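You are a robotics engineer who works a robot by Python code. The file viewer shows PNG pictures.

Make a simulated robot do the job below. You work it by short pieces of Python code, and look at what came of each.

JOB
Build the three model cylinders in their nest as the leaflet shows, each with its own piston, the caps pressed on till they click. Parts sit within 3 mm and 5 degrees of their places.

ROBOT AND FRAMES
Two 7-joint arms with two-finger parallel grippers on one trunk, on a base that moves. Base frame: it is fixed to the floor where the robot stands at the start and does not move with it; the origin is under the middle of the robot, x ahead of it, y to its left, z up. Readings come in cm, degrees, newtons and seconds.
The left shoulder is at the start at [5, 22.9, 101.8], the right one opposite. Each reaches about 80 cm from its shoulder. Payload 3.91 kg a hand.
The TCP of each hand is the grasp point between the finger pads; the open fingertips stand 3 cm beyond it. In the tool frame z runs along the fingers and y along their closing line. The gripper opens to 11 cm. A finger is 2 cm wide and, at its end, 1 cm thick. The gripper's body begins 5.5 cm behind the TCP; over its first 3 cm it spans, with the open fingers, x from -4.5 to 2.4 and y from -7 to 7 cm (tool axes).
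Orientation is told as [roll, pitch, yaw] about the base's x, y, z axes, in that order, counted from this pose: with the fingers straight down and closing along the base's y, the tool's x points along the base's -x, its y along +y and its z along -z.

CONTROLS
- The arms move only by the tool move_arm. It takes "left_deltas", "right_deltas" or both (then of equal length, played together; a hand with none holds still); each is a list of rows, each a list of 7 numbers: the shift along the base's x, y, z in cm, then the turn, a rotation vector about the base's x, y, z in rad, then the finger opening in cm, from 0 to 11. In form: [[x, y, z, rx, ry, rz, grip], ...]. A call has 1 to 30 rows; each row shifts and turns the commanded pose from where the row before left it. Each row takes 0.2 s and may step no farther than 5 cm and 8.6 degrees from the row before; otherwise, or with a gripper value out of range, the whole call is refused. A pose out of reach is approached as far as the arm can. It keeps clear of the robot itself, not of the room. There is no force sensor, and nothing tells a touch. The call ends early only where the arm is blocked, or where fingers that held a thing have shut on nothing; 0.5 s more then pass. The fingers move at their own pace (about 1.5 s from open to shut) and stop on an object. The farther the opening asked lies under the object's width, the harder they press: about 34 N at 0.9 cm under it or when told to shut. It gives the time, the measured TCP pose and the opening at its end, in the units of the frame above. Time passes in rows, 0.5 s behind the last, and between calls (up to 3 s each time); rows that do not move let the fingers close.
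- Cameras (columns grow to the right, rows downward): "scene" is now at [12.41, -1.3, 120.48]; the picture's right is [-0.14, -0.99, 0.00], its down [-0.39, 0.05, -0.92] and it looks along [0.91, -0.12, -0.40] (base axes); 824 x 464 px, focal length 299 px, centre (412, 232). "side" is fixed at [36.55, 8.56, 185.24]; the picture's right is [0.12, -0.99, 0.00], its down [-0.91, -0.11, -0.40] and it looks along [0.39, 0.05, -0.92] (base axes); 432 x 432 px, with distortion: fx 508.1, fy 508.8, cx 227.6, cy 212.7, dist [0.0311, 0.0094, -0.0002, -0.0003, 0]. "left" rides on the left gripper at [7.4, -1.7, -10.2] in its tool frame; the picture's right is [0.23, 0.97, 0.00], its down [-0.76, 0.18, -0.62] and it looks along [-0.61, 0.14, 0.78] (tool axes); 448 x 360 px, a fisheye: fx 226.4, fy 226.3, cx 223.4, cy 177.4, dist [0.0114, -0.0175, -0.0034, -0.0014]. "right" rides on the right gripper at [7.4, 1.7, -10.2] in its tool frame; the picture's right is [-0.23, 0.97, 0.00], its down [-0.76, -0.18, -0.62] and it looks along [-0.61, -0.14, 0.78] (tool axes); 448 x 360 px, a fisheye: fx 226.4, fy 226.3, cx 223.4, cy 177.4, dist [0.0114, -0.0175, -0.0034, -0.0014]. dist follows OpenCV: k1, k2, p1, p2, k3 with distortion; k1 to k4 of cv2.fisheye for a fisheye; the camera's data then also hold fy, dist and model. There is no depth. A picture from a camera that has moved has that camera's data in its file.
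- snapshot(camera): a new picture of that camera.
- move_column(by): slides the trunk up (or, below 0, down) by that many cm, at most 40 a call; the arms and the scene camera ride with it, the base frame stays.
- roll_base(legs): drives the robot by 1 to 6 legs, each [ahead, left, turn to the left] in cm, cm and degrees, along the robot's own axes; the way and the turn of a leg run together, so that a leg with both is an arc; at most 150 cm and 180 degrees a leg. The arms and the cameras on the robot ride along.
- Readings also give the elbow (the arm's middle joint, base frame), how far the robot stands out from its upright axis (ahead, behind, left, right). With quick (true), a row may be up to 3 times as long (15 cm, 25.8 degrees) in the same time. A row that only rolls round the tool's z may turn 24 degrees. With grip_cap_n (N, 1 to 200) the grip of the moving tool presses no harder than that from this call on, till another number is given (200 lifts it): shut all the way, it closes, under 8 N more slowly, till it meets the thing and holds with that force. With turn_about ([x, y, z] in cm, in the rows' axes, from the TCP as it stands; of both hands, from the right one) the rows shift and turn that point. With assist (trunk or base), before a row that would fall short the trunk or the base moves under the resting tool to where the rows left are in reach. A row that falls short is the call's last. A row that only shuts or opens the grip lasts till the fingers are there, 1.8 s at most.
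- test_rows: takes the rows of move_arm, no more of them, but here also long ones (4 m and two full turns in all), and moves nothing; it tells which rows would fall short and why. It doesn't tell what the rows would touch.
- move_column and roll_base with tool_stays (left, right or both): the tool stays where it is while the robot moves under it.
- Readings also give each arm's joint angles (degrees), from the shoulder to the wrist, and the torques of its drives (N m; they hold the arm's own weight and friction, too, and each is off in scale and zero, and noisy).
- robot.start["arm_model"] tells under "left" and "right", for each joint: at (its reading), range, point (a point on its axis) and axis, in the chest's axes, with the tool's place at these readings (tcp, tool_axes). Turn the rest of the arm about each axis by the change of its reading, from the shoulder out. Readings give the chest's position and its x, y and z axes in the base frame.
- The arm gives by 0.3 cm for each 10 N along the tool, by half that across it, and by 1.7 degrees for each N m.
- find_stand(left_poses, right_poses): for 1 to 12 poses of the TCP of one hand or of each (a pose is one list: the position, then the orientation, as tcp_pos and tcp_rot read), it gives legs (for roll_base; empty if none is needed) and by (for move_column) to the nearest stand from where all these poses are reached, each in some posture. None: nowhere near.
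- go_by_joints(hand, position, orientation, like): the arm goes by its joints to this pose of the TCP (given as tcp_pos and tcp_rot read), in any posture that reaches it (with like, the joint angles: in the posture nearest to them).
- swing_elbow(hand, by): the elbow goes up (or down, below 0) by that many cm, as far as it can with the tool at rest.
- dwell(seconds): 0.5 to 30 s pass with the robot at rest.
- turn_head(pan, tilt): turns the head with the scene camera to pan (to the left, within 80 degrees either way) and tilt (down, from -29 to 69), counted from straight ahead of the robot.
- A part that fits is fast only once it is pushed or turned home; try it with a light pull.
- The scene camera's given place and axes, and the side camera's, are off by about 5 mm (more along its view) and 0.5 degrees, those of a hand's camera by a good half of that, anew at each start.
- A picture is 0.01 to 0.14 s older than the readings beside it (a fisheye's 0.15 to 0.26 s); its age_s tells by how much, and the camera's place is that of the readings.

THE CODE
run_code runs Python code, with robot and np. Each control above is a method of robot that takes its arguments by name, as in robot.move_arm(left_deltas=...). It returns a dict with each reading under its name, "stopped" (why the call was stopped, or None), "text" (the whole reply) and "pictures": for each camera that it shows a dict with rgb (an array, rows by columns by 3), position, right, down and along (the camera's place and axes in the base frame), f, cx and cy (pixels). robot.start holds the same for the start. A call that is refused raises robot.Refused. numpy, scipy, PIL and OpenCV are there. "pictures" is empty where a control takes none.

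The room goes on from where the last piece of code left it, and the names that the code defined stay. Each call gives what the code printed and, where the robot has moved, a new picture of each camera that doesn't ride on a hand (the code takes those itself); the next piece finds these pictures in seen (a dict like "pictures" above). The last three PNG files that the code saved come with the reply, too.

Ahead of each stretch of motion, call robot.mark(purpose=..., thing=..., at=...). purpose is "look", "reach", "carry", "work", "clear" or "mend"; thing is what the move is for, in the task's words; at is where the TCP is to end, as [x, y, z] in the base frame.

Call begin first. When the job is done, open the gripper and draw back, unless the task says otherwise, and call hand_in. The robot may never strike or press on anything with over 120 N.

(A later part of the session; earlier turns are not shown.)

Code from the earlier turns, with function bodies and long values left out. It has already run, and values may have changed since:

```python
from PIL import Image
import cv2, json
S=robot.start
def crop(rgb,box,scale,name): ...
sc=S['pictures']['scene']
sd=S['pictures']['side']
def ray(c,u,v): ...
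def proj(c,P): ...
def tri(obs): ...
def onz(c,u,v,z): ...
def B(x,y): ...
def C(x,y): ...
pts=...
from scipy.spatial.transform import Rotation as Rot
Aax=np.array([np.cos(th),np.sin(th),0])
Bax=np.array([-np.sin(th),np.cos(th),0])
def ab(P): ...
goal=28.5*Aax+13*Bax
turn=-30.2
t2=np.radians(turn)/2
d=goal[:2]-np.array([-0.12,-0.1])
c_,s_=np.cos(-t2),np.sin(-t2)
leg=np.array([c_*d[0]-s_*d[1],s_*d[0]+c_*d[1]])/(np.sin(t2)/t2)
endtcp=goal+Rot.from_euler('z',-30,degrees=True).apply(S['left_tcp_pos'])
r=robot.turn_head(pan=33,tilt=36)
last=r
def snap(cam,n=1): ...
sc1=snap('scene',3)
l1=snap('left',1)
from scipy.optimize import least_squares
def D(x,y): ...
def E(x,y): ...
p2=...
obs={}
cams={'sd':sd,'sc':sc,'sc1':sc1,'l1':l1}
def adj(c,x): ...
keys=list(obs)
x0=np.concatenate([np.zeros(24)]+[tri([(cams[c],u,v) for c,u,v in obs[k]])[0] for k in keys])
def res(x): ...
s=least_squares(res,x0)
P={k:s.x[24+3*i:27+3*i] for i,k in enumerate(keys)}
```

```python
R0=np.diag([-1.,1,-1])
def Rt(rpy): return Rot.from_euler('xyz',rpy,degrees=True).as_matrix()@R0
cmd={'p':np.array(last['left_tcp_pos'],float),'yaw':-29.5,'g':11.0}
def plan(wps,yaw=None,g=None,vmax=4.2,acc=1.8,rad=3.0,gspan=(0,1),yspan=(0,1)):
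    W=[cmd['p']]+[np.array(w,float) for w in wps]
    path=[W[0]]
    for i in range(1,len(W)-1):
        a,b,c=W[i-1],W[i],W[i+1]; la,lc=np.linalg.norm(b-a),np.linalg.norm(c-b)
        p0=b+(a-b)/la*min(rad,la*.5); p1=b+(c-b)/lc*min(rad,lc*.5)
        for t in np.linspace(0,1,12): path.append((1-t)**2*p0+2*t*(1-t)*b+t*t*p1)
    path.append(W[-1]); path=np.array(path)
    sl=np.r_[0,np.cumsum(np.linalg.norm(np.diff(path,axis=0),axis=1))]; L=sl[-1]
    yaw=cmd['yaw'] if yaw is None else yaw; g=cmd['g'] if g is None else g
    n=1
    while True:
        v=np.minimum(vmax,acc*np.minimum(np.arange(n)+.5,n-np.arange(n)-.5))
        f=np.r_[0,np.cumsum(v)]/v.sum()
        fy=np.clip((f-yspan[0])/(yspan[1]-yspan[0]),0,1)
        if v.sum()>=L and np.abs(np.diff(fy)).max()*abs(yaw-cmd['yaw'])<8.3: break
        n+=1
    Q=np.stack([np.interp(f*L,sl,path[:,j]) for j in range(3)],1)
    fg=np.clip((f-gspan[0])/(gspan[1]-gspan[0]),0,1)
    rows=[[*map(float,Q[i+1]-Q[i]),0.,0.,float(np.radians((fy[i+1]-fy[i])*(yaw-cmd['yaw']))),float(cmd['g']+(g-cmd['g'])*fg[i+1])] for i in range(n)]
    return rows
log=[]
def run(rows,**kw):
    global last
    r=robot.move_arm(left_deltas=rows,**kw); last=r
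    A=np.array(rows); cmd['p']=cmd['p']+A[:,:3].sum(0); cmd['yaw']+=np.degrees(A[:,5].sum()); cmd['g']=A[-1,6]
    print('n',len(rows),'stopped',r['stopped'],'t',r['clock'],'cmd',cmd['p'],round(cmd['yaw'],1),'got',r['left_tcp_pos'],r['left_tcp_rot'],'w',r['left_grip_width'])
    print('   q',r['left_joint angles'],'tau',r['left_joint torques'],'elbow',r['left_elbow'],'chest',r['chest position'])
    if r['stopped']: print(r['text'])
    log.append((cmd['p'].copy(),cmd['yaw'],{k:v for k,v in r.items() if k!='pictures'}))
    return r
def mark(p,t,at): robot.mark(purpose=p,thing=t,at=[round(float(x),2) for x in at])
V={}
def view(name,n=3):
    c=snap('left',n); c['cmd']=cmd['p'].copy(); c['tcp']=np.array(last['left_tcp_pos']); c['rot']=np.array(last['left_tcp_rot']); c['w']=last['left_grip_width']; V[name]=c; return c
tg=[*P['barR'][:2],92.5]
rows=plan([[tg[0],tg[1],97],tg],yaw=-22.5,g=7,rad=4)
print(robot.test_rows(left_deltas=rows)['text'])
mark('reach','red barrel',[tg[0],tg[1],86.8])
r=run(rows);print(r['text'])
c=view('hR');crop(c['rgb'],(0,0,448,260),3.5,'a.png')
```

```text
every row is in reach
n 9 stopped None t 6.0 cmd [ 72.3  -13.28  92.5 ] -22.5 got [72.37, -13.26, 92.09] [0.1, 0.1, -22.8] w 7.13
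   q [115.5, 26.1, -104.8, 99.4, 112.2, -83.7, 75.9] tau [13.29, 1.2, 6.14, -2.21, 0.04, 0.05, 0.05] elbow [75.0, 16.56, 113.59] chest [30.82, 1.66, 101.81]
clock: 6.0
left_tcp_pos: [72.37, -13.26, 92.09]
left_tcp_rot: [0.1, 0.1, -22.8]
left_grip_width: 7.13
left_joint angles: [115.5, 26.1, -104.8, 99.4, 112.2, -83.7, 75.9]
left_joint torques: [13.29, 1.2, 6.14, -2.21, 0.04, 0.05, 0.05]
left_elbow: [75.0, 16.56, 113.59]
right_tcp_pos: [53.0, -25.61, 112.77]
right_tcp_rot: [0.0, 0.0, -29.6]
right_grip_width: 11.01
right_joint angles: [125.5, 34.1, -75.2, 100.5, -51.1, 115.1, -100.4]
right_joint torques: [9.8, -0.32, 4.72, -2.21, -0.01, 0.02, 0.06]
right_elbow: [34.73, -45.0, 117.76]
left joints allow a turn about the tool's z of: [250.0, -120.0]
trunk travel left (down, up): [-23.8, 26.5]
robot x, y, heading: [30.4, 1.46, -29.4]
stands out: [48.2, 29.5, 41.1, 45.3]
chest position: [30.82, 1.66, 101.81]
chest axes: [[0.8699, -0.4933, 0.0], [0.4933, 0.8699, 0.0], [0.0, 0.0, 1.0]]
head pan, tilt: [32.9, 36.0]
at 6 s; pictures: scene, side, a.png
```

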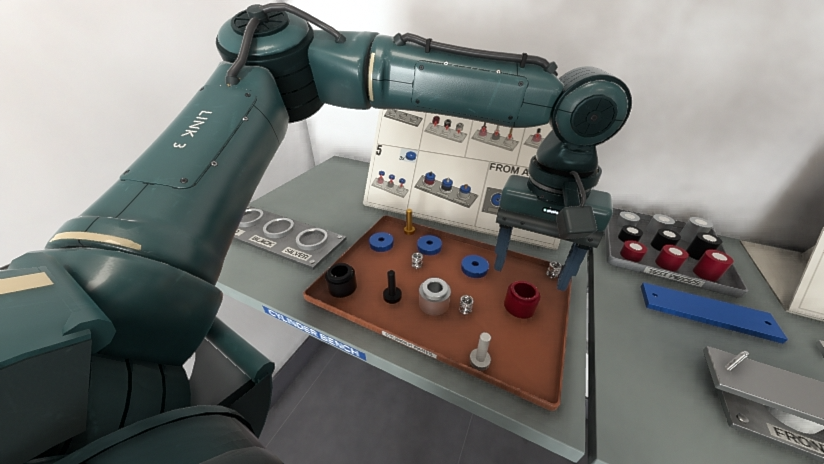

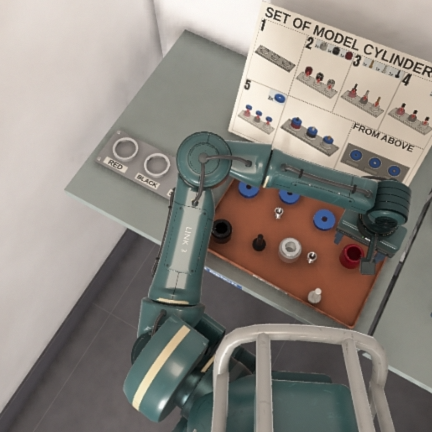

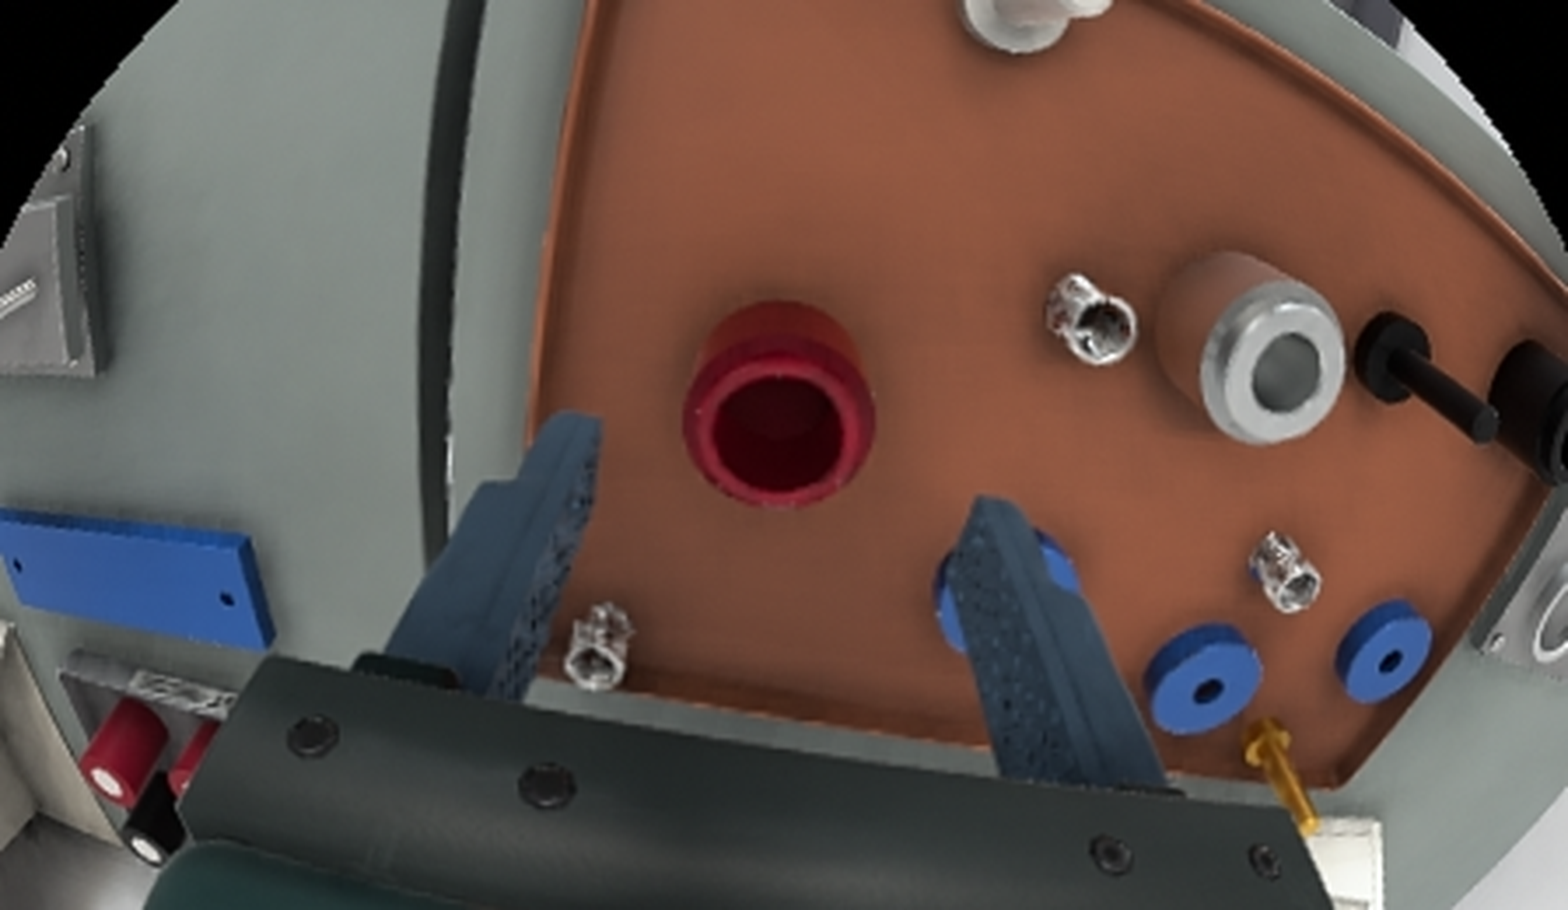

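```python
from scipy.ndimage import map_coordinates, gaussian_filter1d
print(list(V['hR']['position']),list(V['hR']['along']))
c=view('hR');print(list(c['position']),list(c['along']))
t=robot.test_rows(left_deltas=[[0,0,0,0,0,0,7]]);print({k:v for k,v in t.items() if k!='pictures'})
def Mc(c):
    M=np.stack([c['right'],c['down'],c['along']],1); U,_,Vt=np.linalg.svd(M); return U@Vt
for cc,p,rr in [(S['pictures']['left'],S['left_tcp_pos'],S['left_tcp_rot']),(l1,[65.99,0.36,114.9],[0,-.1,-29.5]),(c,c['tcp'],c['rot'])]:
    R=Rt(rr); print(R.T@(cc['position']-p), np.round(R.T@Mc(cc),4).T.tolist())
am=S['arm_model']['left']
def fk(r):
    q=np.array(r['left_joint angles'])-am['at']; R=np.eye(3); t=np.zeros(3)
    for i in range(7):
        ax=np.array(am['axis'][i]);ax/=np.linalg.norm(ax); Ri=Rot.from_rotvec(ax*np.radians(q[i])).as_matrix(); p=np.array(am['point'][i])
        t=t+R@(p-Ri@p); R=R@Ri
    Cx=np.array(r['chest axes']).T
    return np.array(r['chest position'])+Cx@(R@am['tcp']+t), Rot.from_matrix(Cx@R@np.array(am['tool_axes']).T@R0).as_euler('xyz',degrees=True)
print(fk(S),fk(last))
def circ(Pc,r,a=None):
    a=np.linspace(0,2*np.pi,73) if a is None else a
    return np.array(Pc)+r*np.stack([np.cos(a),np.sin(a),0*a],1)
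def overlay(c,curves,box,scale,name,gamma=1.0):
    rgb=(255*(c['rgb']/255.)**gamma).astype(np.uint8)
    im=np.array(Image.fromarray(rgb).crop(box).resize((int((box[2]-box[0])*scale),int((box[3]-box[1])*scale)),Image.BICUBIC))
    cols=[(0,255,0),(255,255,0),(0,255,255),(255,0,255)]
    for i,cu in enumerate(curves):
        uv=(proj(c,cu)+.5-box[:2])*scale-.5
        for p in uv: cv2.circle(im,(int(round(p[0])),int(round(p[1]))),1,cols[i%4],-1)
    if name: Image.fromarray(im).save(name)
    return im
R=Rt(c['rot']);w=c['w']
fing=[c['tcp']+np.array([[x,sg*w/2,3] for x in np.linspace(-1,1,11)]+[[xx,sg*w/2,z] for z in np.linspace(0,3,11) for xx in(-1,1)])@R.T for sg in(-1,1)]
b=P['barR']
overlay(c,[circ(b,1.4),circ([b[0],b[1],85.5],2.2),circ([b[0],b[1],82.4],2.2)]+fing,(140,70,320,190),8,'a.png');
```

```text
[np.float64(64.86), np.float64(-12.05), np.float64(102.4)] [np.float64(0.6143), np.float64(-0.1042), np.float64(-0.7822)]
[np.float64(64.86), np.float64(-12.05), np.float64(102.4)] [np.float64(0.6143), np.float64(-0.1042), np.float64(-0.7822)]
{'stopped': None, 'text': 'every row is in reach', 'every row is in reach': ''}
[  7.25  -1.68 -10.36] [[0.2232, 0.9748, 0.0004], [-0.7623, 0.1748, -0.6232], [-0.6075, 0.1388, 0.7821]]
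[  7.4   -1.68 -10.22] [[0.227, 0.9739, 0.0008], [-0.7631, 0.1784, -0.6211], [-0.6051, 0.1404, 0.7837]]
[  7.41  -1.78 -10.3 ] [[0.2278, 0.9737, 0.002], [-0.7606, 0.1792, -0.624], [-0.608, 0.1406, 0.7814]]
(array([ 31.37,  16.27, 114.84]), array([-0.01,  0.  ,  0.08])) (array([ 72.35, -13.25,  92.15]), array([ -0.02,   0.12, -22.72]))
at 6 s; pictures: scene, side, a.png
```

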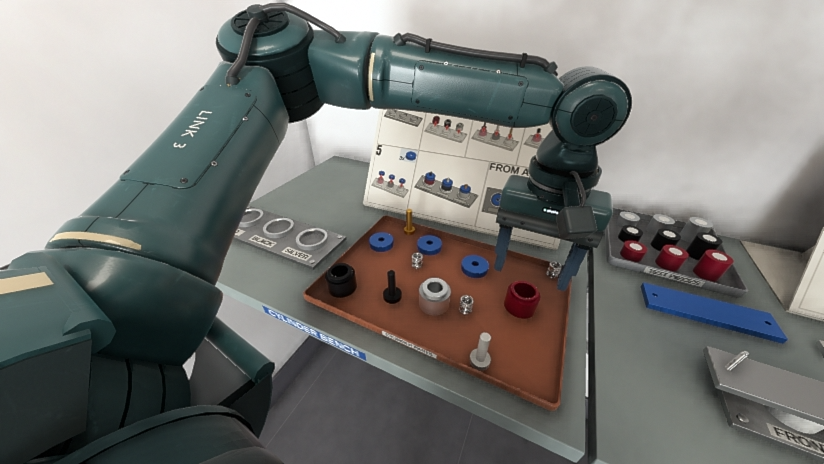

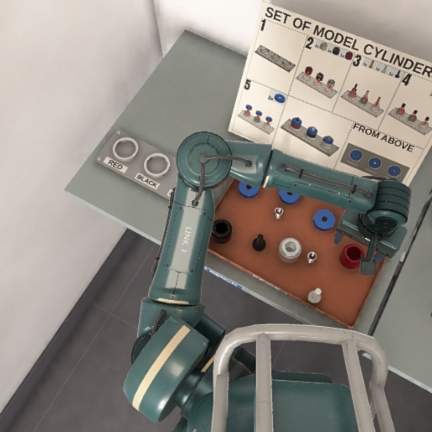

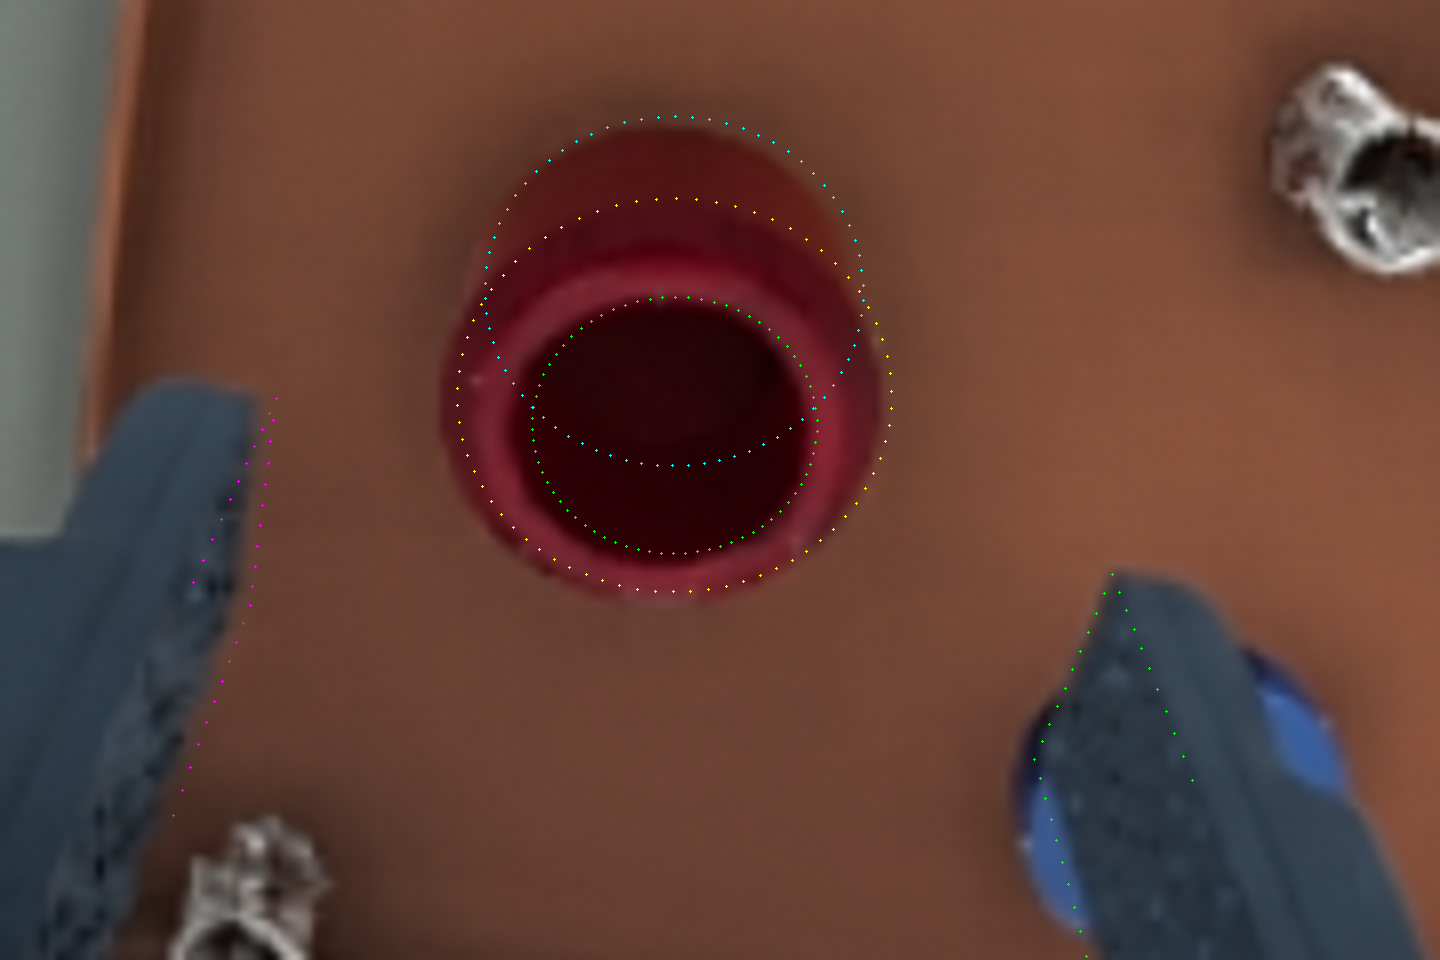

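```python
TC=np.array([7.4,-1.72,-10.25]); RC=np.array([[0.2266,0.974,0],[-0.7617,0.1772,-0.6233],[-0.6071,0.1412,0.782]]).T
U,_,Vt=np.linalg.svd(RC);RC=U@Vt
def tcp_cam(c):
    R=Mc(c)@RC.T; return c['position']-R@TC, Rot.from_matrix(R@R0).as_euler('xyz',degrees=True)
def view(name,n=3):
    c=snap('left',n); c['cmd']=cmd['p'].copy(); c['tcp']=np.array(last['left_tcp_pos']); c['rot']=np.array(last['left_tcp_rot']); c['w']=last['left_grip_width']; c['fk']=fk(last); V[name]=c
    print(name,'cmd',c['cmd'],'read',c['tcp'],c['rot'],'cam',*tcp_cam(c),'fk',*c['fk']); return c
c=view('hR')
cmd['p']=np.array([72.35,-13.28,92.13]);cmd['yaw']=-22.75
tg=cmd['p']+0.07*Aax-0.05*Bax; tg[2]=86.8
rows=plan([tg],g=5.8,acc=1.2)
r=run(rows); c=view('gR0')
r=run([[0,0,0,0,0,0,0]],grip_cap_n=22); c=view('gR1')
Image.fromarray(np.vstack([overlay(V[k],[],(130,80,330,210),5,None) for k in('gR0','gR1')])).save('a.png')
```

```text
hR cmd [ 72.3  -13.28  92.5 ] read [ 72.37 -13.26  92.09] [  0.1   0.1 -22.8] cam [ 72.35 -13.32  92.15] [  0.     0.02 -22.73] fk [ 72.35 -13.25  92.15] [ -0.02   0.12 -22.72]
n 5 stopped None t 7.3 cmd [ 72.4  -13.35  86.8 ] -22.8 got [72.35, -13.38, 87.02] [0.1, 0.3, -22.4] w 5.82
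   q [110.5, 25.9, -107.5, 101.2, 106.9, -78.9, 78.1] tau [13.32, 1.34, 6.2, -2.02, 0.0, 0.06, 0.01] elbow [76.08, 16.02, 111.36] chest [30.82, 1.66, 101.81]
gR0 cmd [ 72.4  -13.35  86.8 ] read [ 72.35 -13.38  87.02] [  0.1   0.3 -22.4] cam [ 72.27 -13.36  87.09] [  0.15   0.13 -22.26] fk [ 72.4  -13.33  87.04] [  0.07   0.17 -22.23]
n 1 stopped None t 8.4 cmd [ 72.4  -13.35  86.8 ] -22.8 got [72.36, -13.38, 87.02] [0.2, 0.1, -22.8] w 4.44
   q [110.4, 25.9, -107.4, 101.1, 106.8, -79.0, 77.7] tau [13.2, 1.12, 6.1, -1.93, 0.04, -0.01, -0.02] elbow [75.65, 16.01, 111.32] chest [30.82, 1.65, 101.81]
gR1 cmd [ 72.4  -13.35  86.8 ] read [ 72.36 -13.38  87.02] [  0.2   0.1 -22.8] cam [ 72.36 -13.33  86.96] [  0.11   0.13 -22.61] fk [ 72.45 -13.36  87.04] [  0.09   0.14 -22.59]
at 8 s; pictures: scene, side, a.png
```

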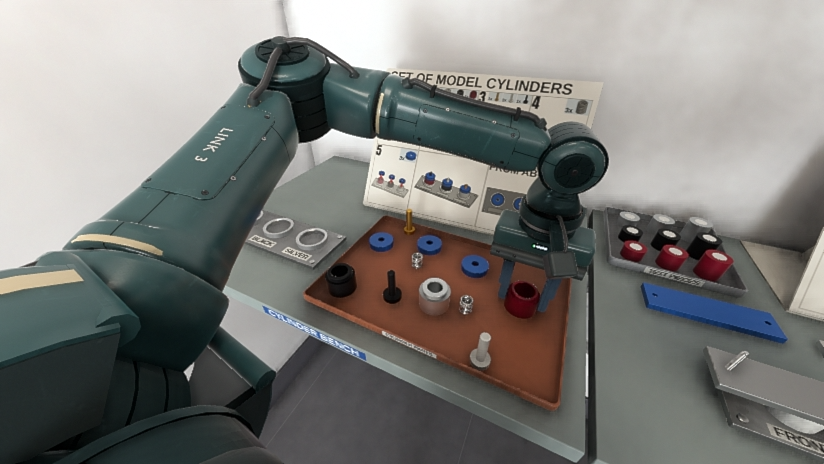

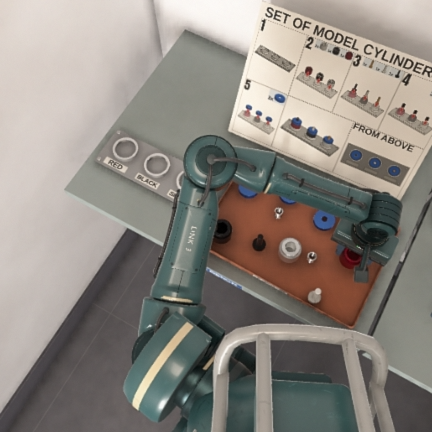

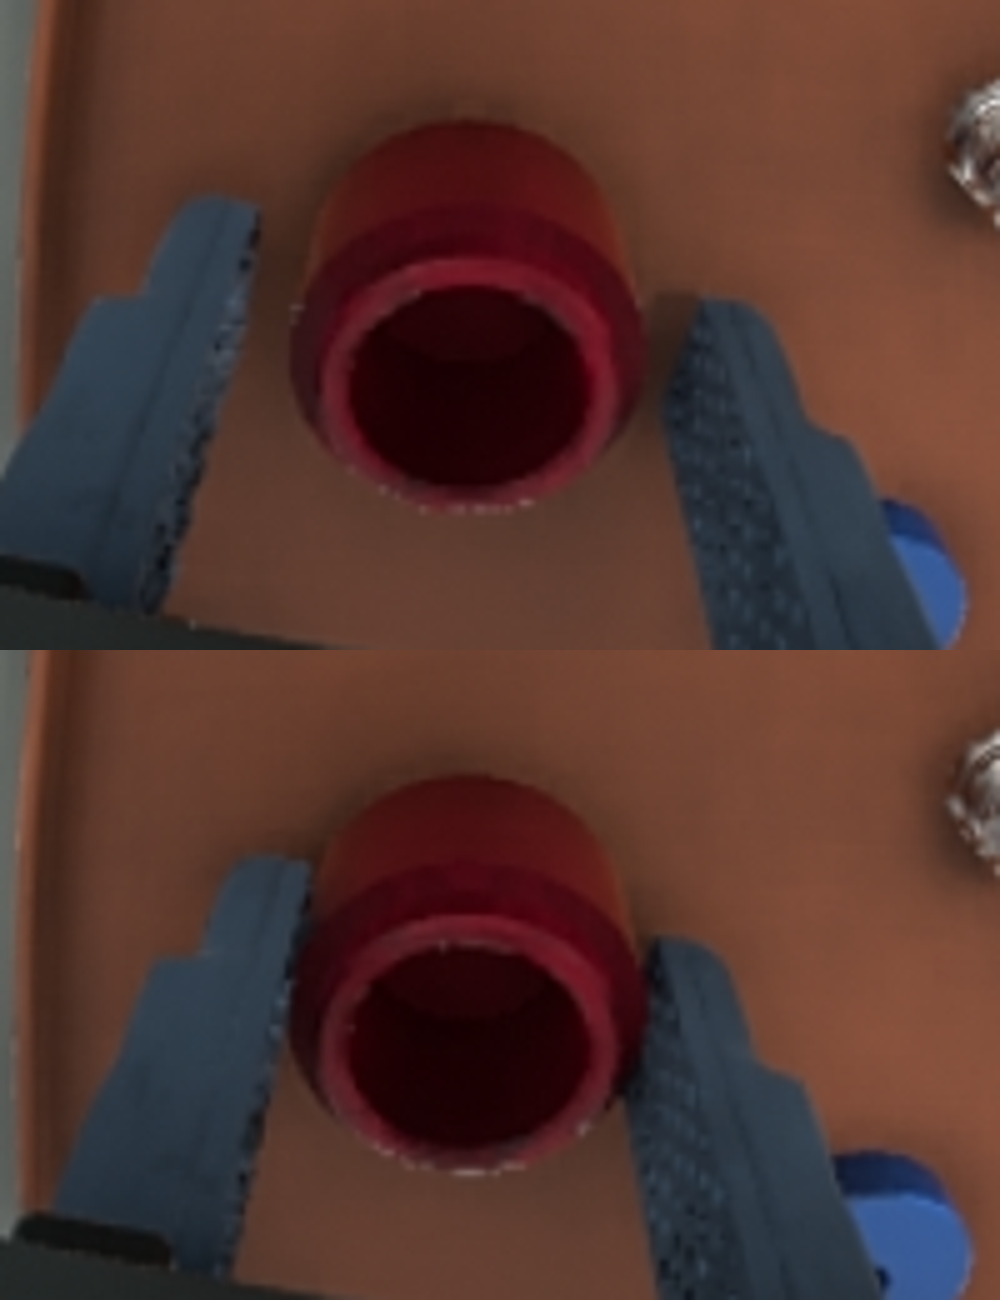

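```python
cmd['p']=np.array([72.38,-13.35,87.02]);cmd['yaw']=-22.5
def Z(n=1): return [[0,0,0,0,0,0,float(cmd['g'])]]*n
t=P['ringR']
rows=plan([[*cmd['p'][:2],95.5],[t[0],t[1],95.5],[t[0],t[1],91.5]],rad=4)
print(robot.test_rows(left_deltas=rows)['text'])
mark('carry','red barrel',[t[0],t[1],87.4])
r=run(rows+Z(2)); c=view('nR')
b=c['tcp']
overlay(c,[circ(P[k],rr) for k in('ringR','ringK','ringS') for rr in (2.4,2.9)],(0,30,330,210),5,'a.png');
```

```text
every row is in reach
n 20 stopped None t 12.5 cmd [92.32 38.67 91.5 ] -22.5 got [92.34, 38.62, 91.54] [0.2, 0.1, -22.8] w 4.44
   q [119.4, 88.3, -104.1, 75.4, 86.8, -105.1, -6.6] tau [6.24, -6.8, 6.03, 0.36, 0.13, 0.02, 0.07] elbow [63.89, 44.63, 102.65] chest [30.78, 1.76, 101.86]
nR cmd [92.32 38.67 91.5 ] read [92.34 38.62 91.54] [  0.2   0.1 -22.8] cam [92.3  38.6  91.37] [  0.05   0.13 -22.66] fk [92.45 38.66 91.5 ] [  0.08   0.11 -22.71]
at 13 s; pictures: scene, side, a.png
```

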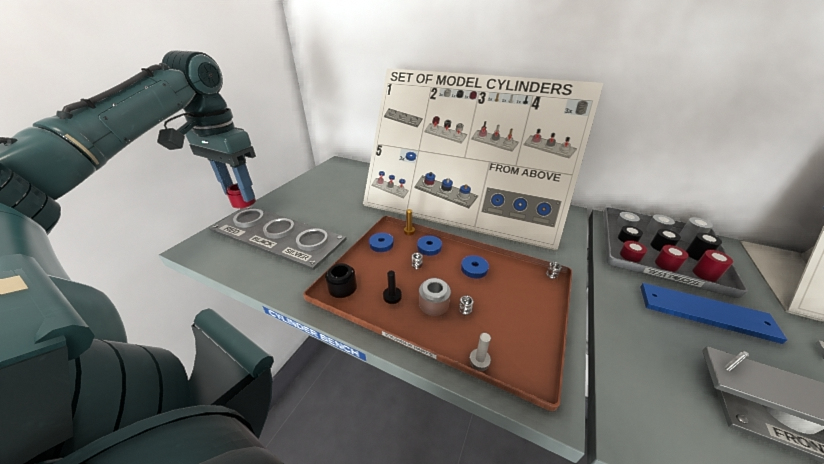

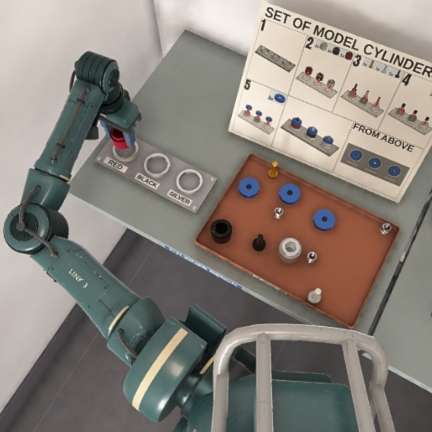

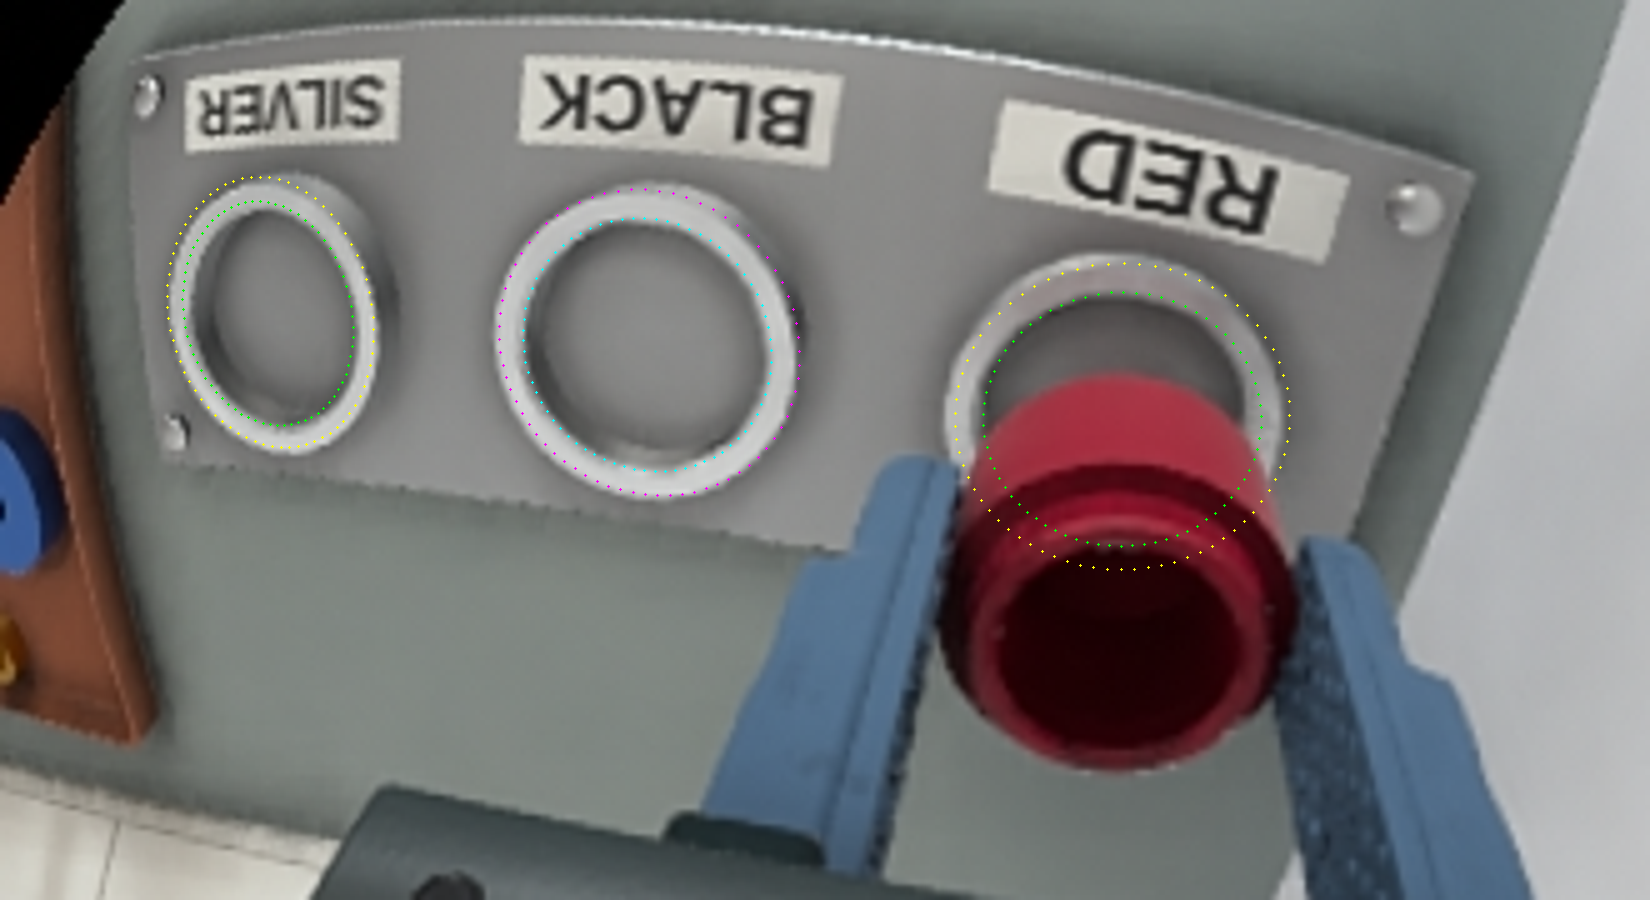

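```python
def rays_cam(c,uv):
    fx=c['f']; fy=c.get('fy',fx); K=np.array([[fx,0,c['cx']],[0,fy,c['cy']],[0,0,1.]]); p=np.array(uv,float).reshape(-1,1,2); m=c.get('model')
    if m=='fisheye': xy=cv2.fisheye.undistortPoints(p,K,np.array(c['dist'],float).reshape(4,1))[:,0]
    elif m: xy=cv2.undistortPoints(p,K,np.array(c['dist'],float))[:,0]
    else: xy=(p[:,0]-[c['cx'],c['cy']])/[fx,fy]
    return np.c_[xy,np.ones(len(xy))]
def hit(c,dc,z):
    d=dc@np.stack([c['right'],c['down'],c['along']],0); return c['position']+d*((z-c['position'][2])/d[:,2])[:,None]
HE=np.zeros(6)
def pose0(c):
    p1,r1=tcp_cam(c); p2,r2=c['fk']
    return (p1+c['tcp']+p2-np.array([0.05,0,0]))/3, 0.45*r1+0.45*r2+0.1*c['rot']
DP={}
def cam(name,he=None,dp=None):
    c=V[name]; he=HE if he is None else he; dp=DP.get(name,np.zeros(6)) if dp is None else dp
    if 'p0' not in c: c['p0']=pose0(c)
    p,rr=c['p0']; R=Rt(rr+dp[3:]); o=dict(c); o['T']=p+dp[:3]; o['R']=R
    o['position']=o['T']+R@(TC+he[:3]); M=R@RC@Rot.from_rotvec(np.radians(he[3:])).as_matrix(); o['right'],o['down'],o['along']=M.T
    return o
def edges(c,Pc,r,arcs=((-180,180),),pol=0,win=3.5,fixr=False,step=4,minmag=4,w=None):
    img=c['rgb'].astype(float); Pc=np.array(Pc,float).copy()
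    a0=np.arctan2(*(c['position']-Pc)[1::-1]); a=a0+np.radians(np.concatenate([np.arange(x,y,step) for x,y in arcs]))
    for wn in (win,min(win,2),1.3):
        uv=proj(c,circ(Pc,r,a)); tg=proj(c,circ(Pc,r,a+.01))-uv; n=np.c_[tg[:,1],-tg[:,0]]; n/=np.linalg.norm(n,axis=1)[:,None]
        n*=np.sign(((proj(c,circ(Pc,r+.05,a))-uv)*n).sum(1))[:,None]
        s=np.arange(-wn-1.5,wn+1.51,.1); q=uv[:,None]+s[None,:,None]*n[:,None]
        pr=np.stack([map_coordinates(img[...,k],[q[...,1],q[...,0]],order=1,mode='nearest') for k in range(3)],-1)
        g=gaussian_filter1d(pr,5,axis=1,order=1)*10
        m=np.linalg.norm(g,axis=2)/1.7 if pol==0 else pol*(g@(np.ones(3)/3 if w is None else np.array(w)))
        m[:,np.abs(s)>wn]=-1e3; i=m.argmax(1); mag=m[np.arange(len(i)),i]; ok=(mag>minmag)&(np.abs(s[i])<wn-.11)
        e=(uv+s[i][:,None]*n)[ok]
        X=hit(c,rays_cam(c,e),Pc[2])[:,:2]
        f=lambda x: np.linalg.norm(X-x[:2],axis=1)-(r if fixr else x[2])
        so=least_squares(f,np.r_[Pc[:2],r],loss='cauchy',f_scale=.02); Pc[:2]=so.x[:2]; r=r if fixr else so.x[2]
    px=np.linalg.norm(c['position']-Pc)/c['f']
    good=np.abs(so.fun)<.6*px
    return dict(P=Pc,r=r,e=e[good],n=(int(good.sum()),len(a)),rms=float(np.sqrt(np.mean(so.fun[good]**2))/px))
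OBS={}; VAR={}; PRI={}
def add(vn,obj,zn,rn,arcs=((-180,180),),dxy=(0,0),quiet=False,**kw):
    c=cam(vn); f=edges(c,[VAR[obj+'.x']+dxy[0],VAR[obj+'.y']+dxy[1],VAR[zn]],VAR[rn],arcs,**kw)
    OBS[(vn,obj,zn,rn)]=dict(e=f['e'],d=rays_cam(c,f['e']))
    if not quiet: print(vn,obj,zn,rn,np.round(f['P'],3).tolist(),round(f['r'],3),f['n'],round(f['rms'],2))
    return f
def showe(vn,box,scale,name=None,gamma=.8):
    c=cam(vn); im=overlay(c,[],box,scale,None,gamma)
    for (v,obj,zn,rn),o in OBS.items():
        if v!=vn: continue
        for p in (proj(c,circ([VAR[obj+'.x'],VAR[obj+'.y'],VAR[zn]],VAR[rn]))+.5-box[:2])*scale-.5: cv2.circle(im,(int(round(p[0])),int(round(p[1]))),1,(255,255,0),-1)
        for p in (o['e']+.5-box[:2])*scale-.5: cv2.circle(im,(int(round(p[0])),int(round(p[1]))),1,(0,255,0),-1)
    if name: Image.fromarray(im).save(name)
    return im
def setxy(o,p): VAR[o+'.x'],VAR[o+'.y']=float(p[0]),float(p[1])
def xy(o): return np.array([VAR[o+'.x'],VAR[o+'.y']])
for k in P: setxy(k,P[k])
VAR.update(zring=83.45,rri=2.34,rro=2.94,zcap=83.57,rcap=2.3,rhole=.58,zbar=86.1,rboreR=1.45,rboreS=1.05,rboreK=1.25,zsh=85.45,rbar=2.25,ztray=82.4,rneck=1.85)
l1['tcp']=np.array([65.97,0.36,114.9]);l1['rot']=np.array([0,-.1,-29.5]);l1['fk']=(np.array([66.02,0.36,114.88]),np.array([0,0,-29.5]));l1['w']=11;V['l1']=l1
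FAR=((80,280),)
add('nR','ringK','zring','rri',pol=1);add('nR','ringS','zring','rri',pol=1);add('nR','ringR','zring','rri',((-85,85),),pol=1)
add('nR','ringK','zring','rro',FAR,pol=-1);add('nR','ringS','zring','rro',FAR,pol=-1)
for k in('ringR','ringK','ringS'): add('l1',k,'zring','rri',pol=1,win=2,step=10)
BL=[-.5,0,.5]
for vn,ks in(('l1',('cap1','cap2','cap3')),('hR',('cap1','cap2'))):
    for k in ks: add(vn,k,'zcap','rhole',pol=1,w=[0,0,1],win=2.5,step=15); add(vn,k,'zcap','rcap',FAR,pol=-1,w=BL,step=8)
for vn in('l1','hR','gR1'):
    add(vn,'barR','zbar','rboreR',pol=1,w=[1,0,0],win=2.5,step=8); add(vn,'barS','zbar','rboreS',pol=1,win=2.5,step=8)
showe('nR',(0,30,330,210),5,'a.png');showe('hR',(150,50,448,230),5,'b.png');showe('gR1',(150,50,448,260),5,'c.png');
```

```text
nR ringK zring rri [89.174, 30.67, 83.45] 2.361 (86, 90) 0.22
nR ringS zring rri [86.016, 22.749, 83.45] 2.359 (89, 90) 0.19
nR ringR zring rri [92.349, 38.52, 83.45] 2.37 (39, 43) 0.23
nR ringK zring rro [89.211, 30.576, 83.45] 2.916 (50, 50) 0.16
nR ringS zring rro [86.009, 22.625, 83.45] 2.924 (50, 50) 0.18
l1 ringR zring rri [91.881, 38.596, 83.45] 2.26 (33, 36) 0.24
l1 ringK zring rri [88.825, 30.711, 83.45] 2.277 (36, 36) 0.16
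l1 ringS zring rri [85.649, 22.877, 83.45] 2.325 (36, 36) 0.18
l1 cap1 zcap rhole [85.839, 9.499, 83.57] 0.578 (24, 24) 0.14
l1 cap1 zcap rcap [85.774, 9.506, 83.57] 2.267 (25, 25) 0.07
l1 cap2 zcap rhole [85.42, 0.425, 83.57] 0.549 (23, 24) 0.12
l1 cap2 zcap rcap [85.423, 0.396, 83.57] 2.264 (25, 25) 0.08
l1 cap3 zcap rhole [80.194, -7.426, 83.57] 0.577 (24, 24) 0.11
l1 cap3 zcap rcap [80.187, -7.436, 83.57] 2.263 (25, 25) 0.06
hR cap1 zcap rhole [85.719, 9.202, 83.57] 0.594 (24, 24) 0.17
hR cap1 zcap rcap [85.707, 9.212, 83.57] 2.213 (25, 25) 0.13
hR cap2 zcap rhole [85.392, 0.224, 83.57] 0.606 (24, 24) 0.12
hR cap2 zcap rcap [85.342, 0.2, 83.57] 2.233 (25, 25) 0.09
l1 barR zbar rboreR [72.31, -13.345, 86.1] 1.467 (45, 45) 0.14
l1 barS zbar rboreS [72.068, -0.478, 86.1] 1.137 (44, 45) 0.21
hR barR zbar rboreR [72.325, -13.384, 86.1] 1.47 (42, 45) 0.19
hR barS zbar rboreS [72.055, -0.762, 86.1] 1.076 (44, 45) 0.23
gR1 barR zbar rboreR [72.352, -13.368, 86.1] 1.458 (42, 45) 0.3
gR1 barS zbar rboreS [72.082, -0.767, 86.1] 1.057 (45, 45) 0.22
at 13 s; pictures: a.png, b.png, c.png
```

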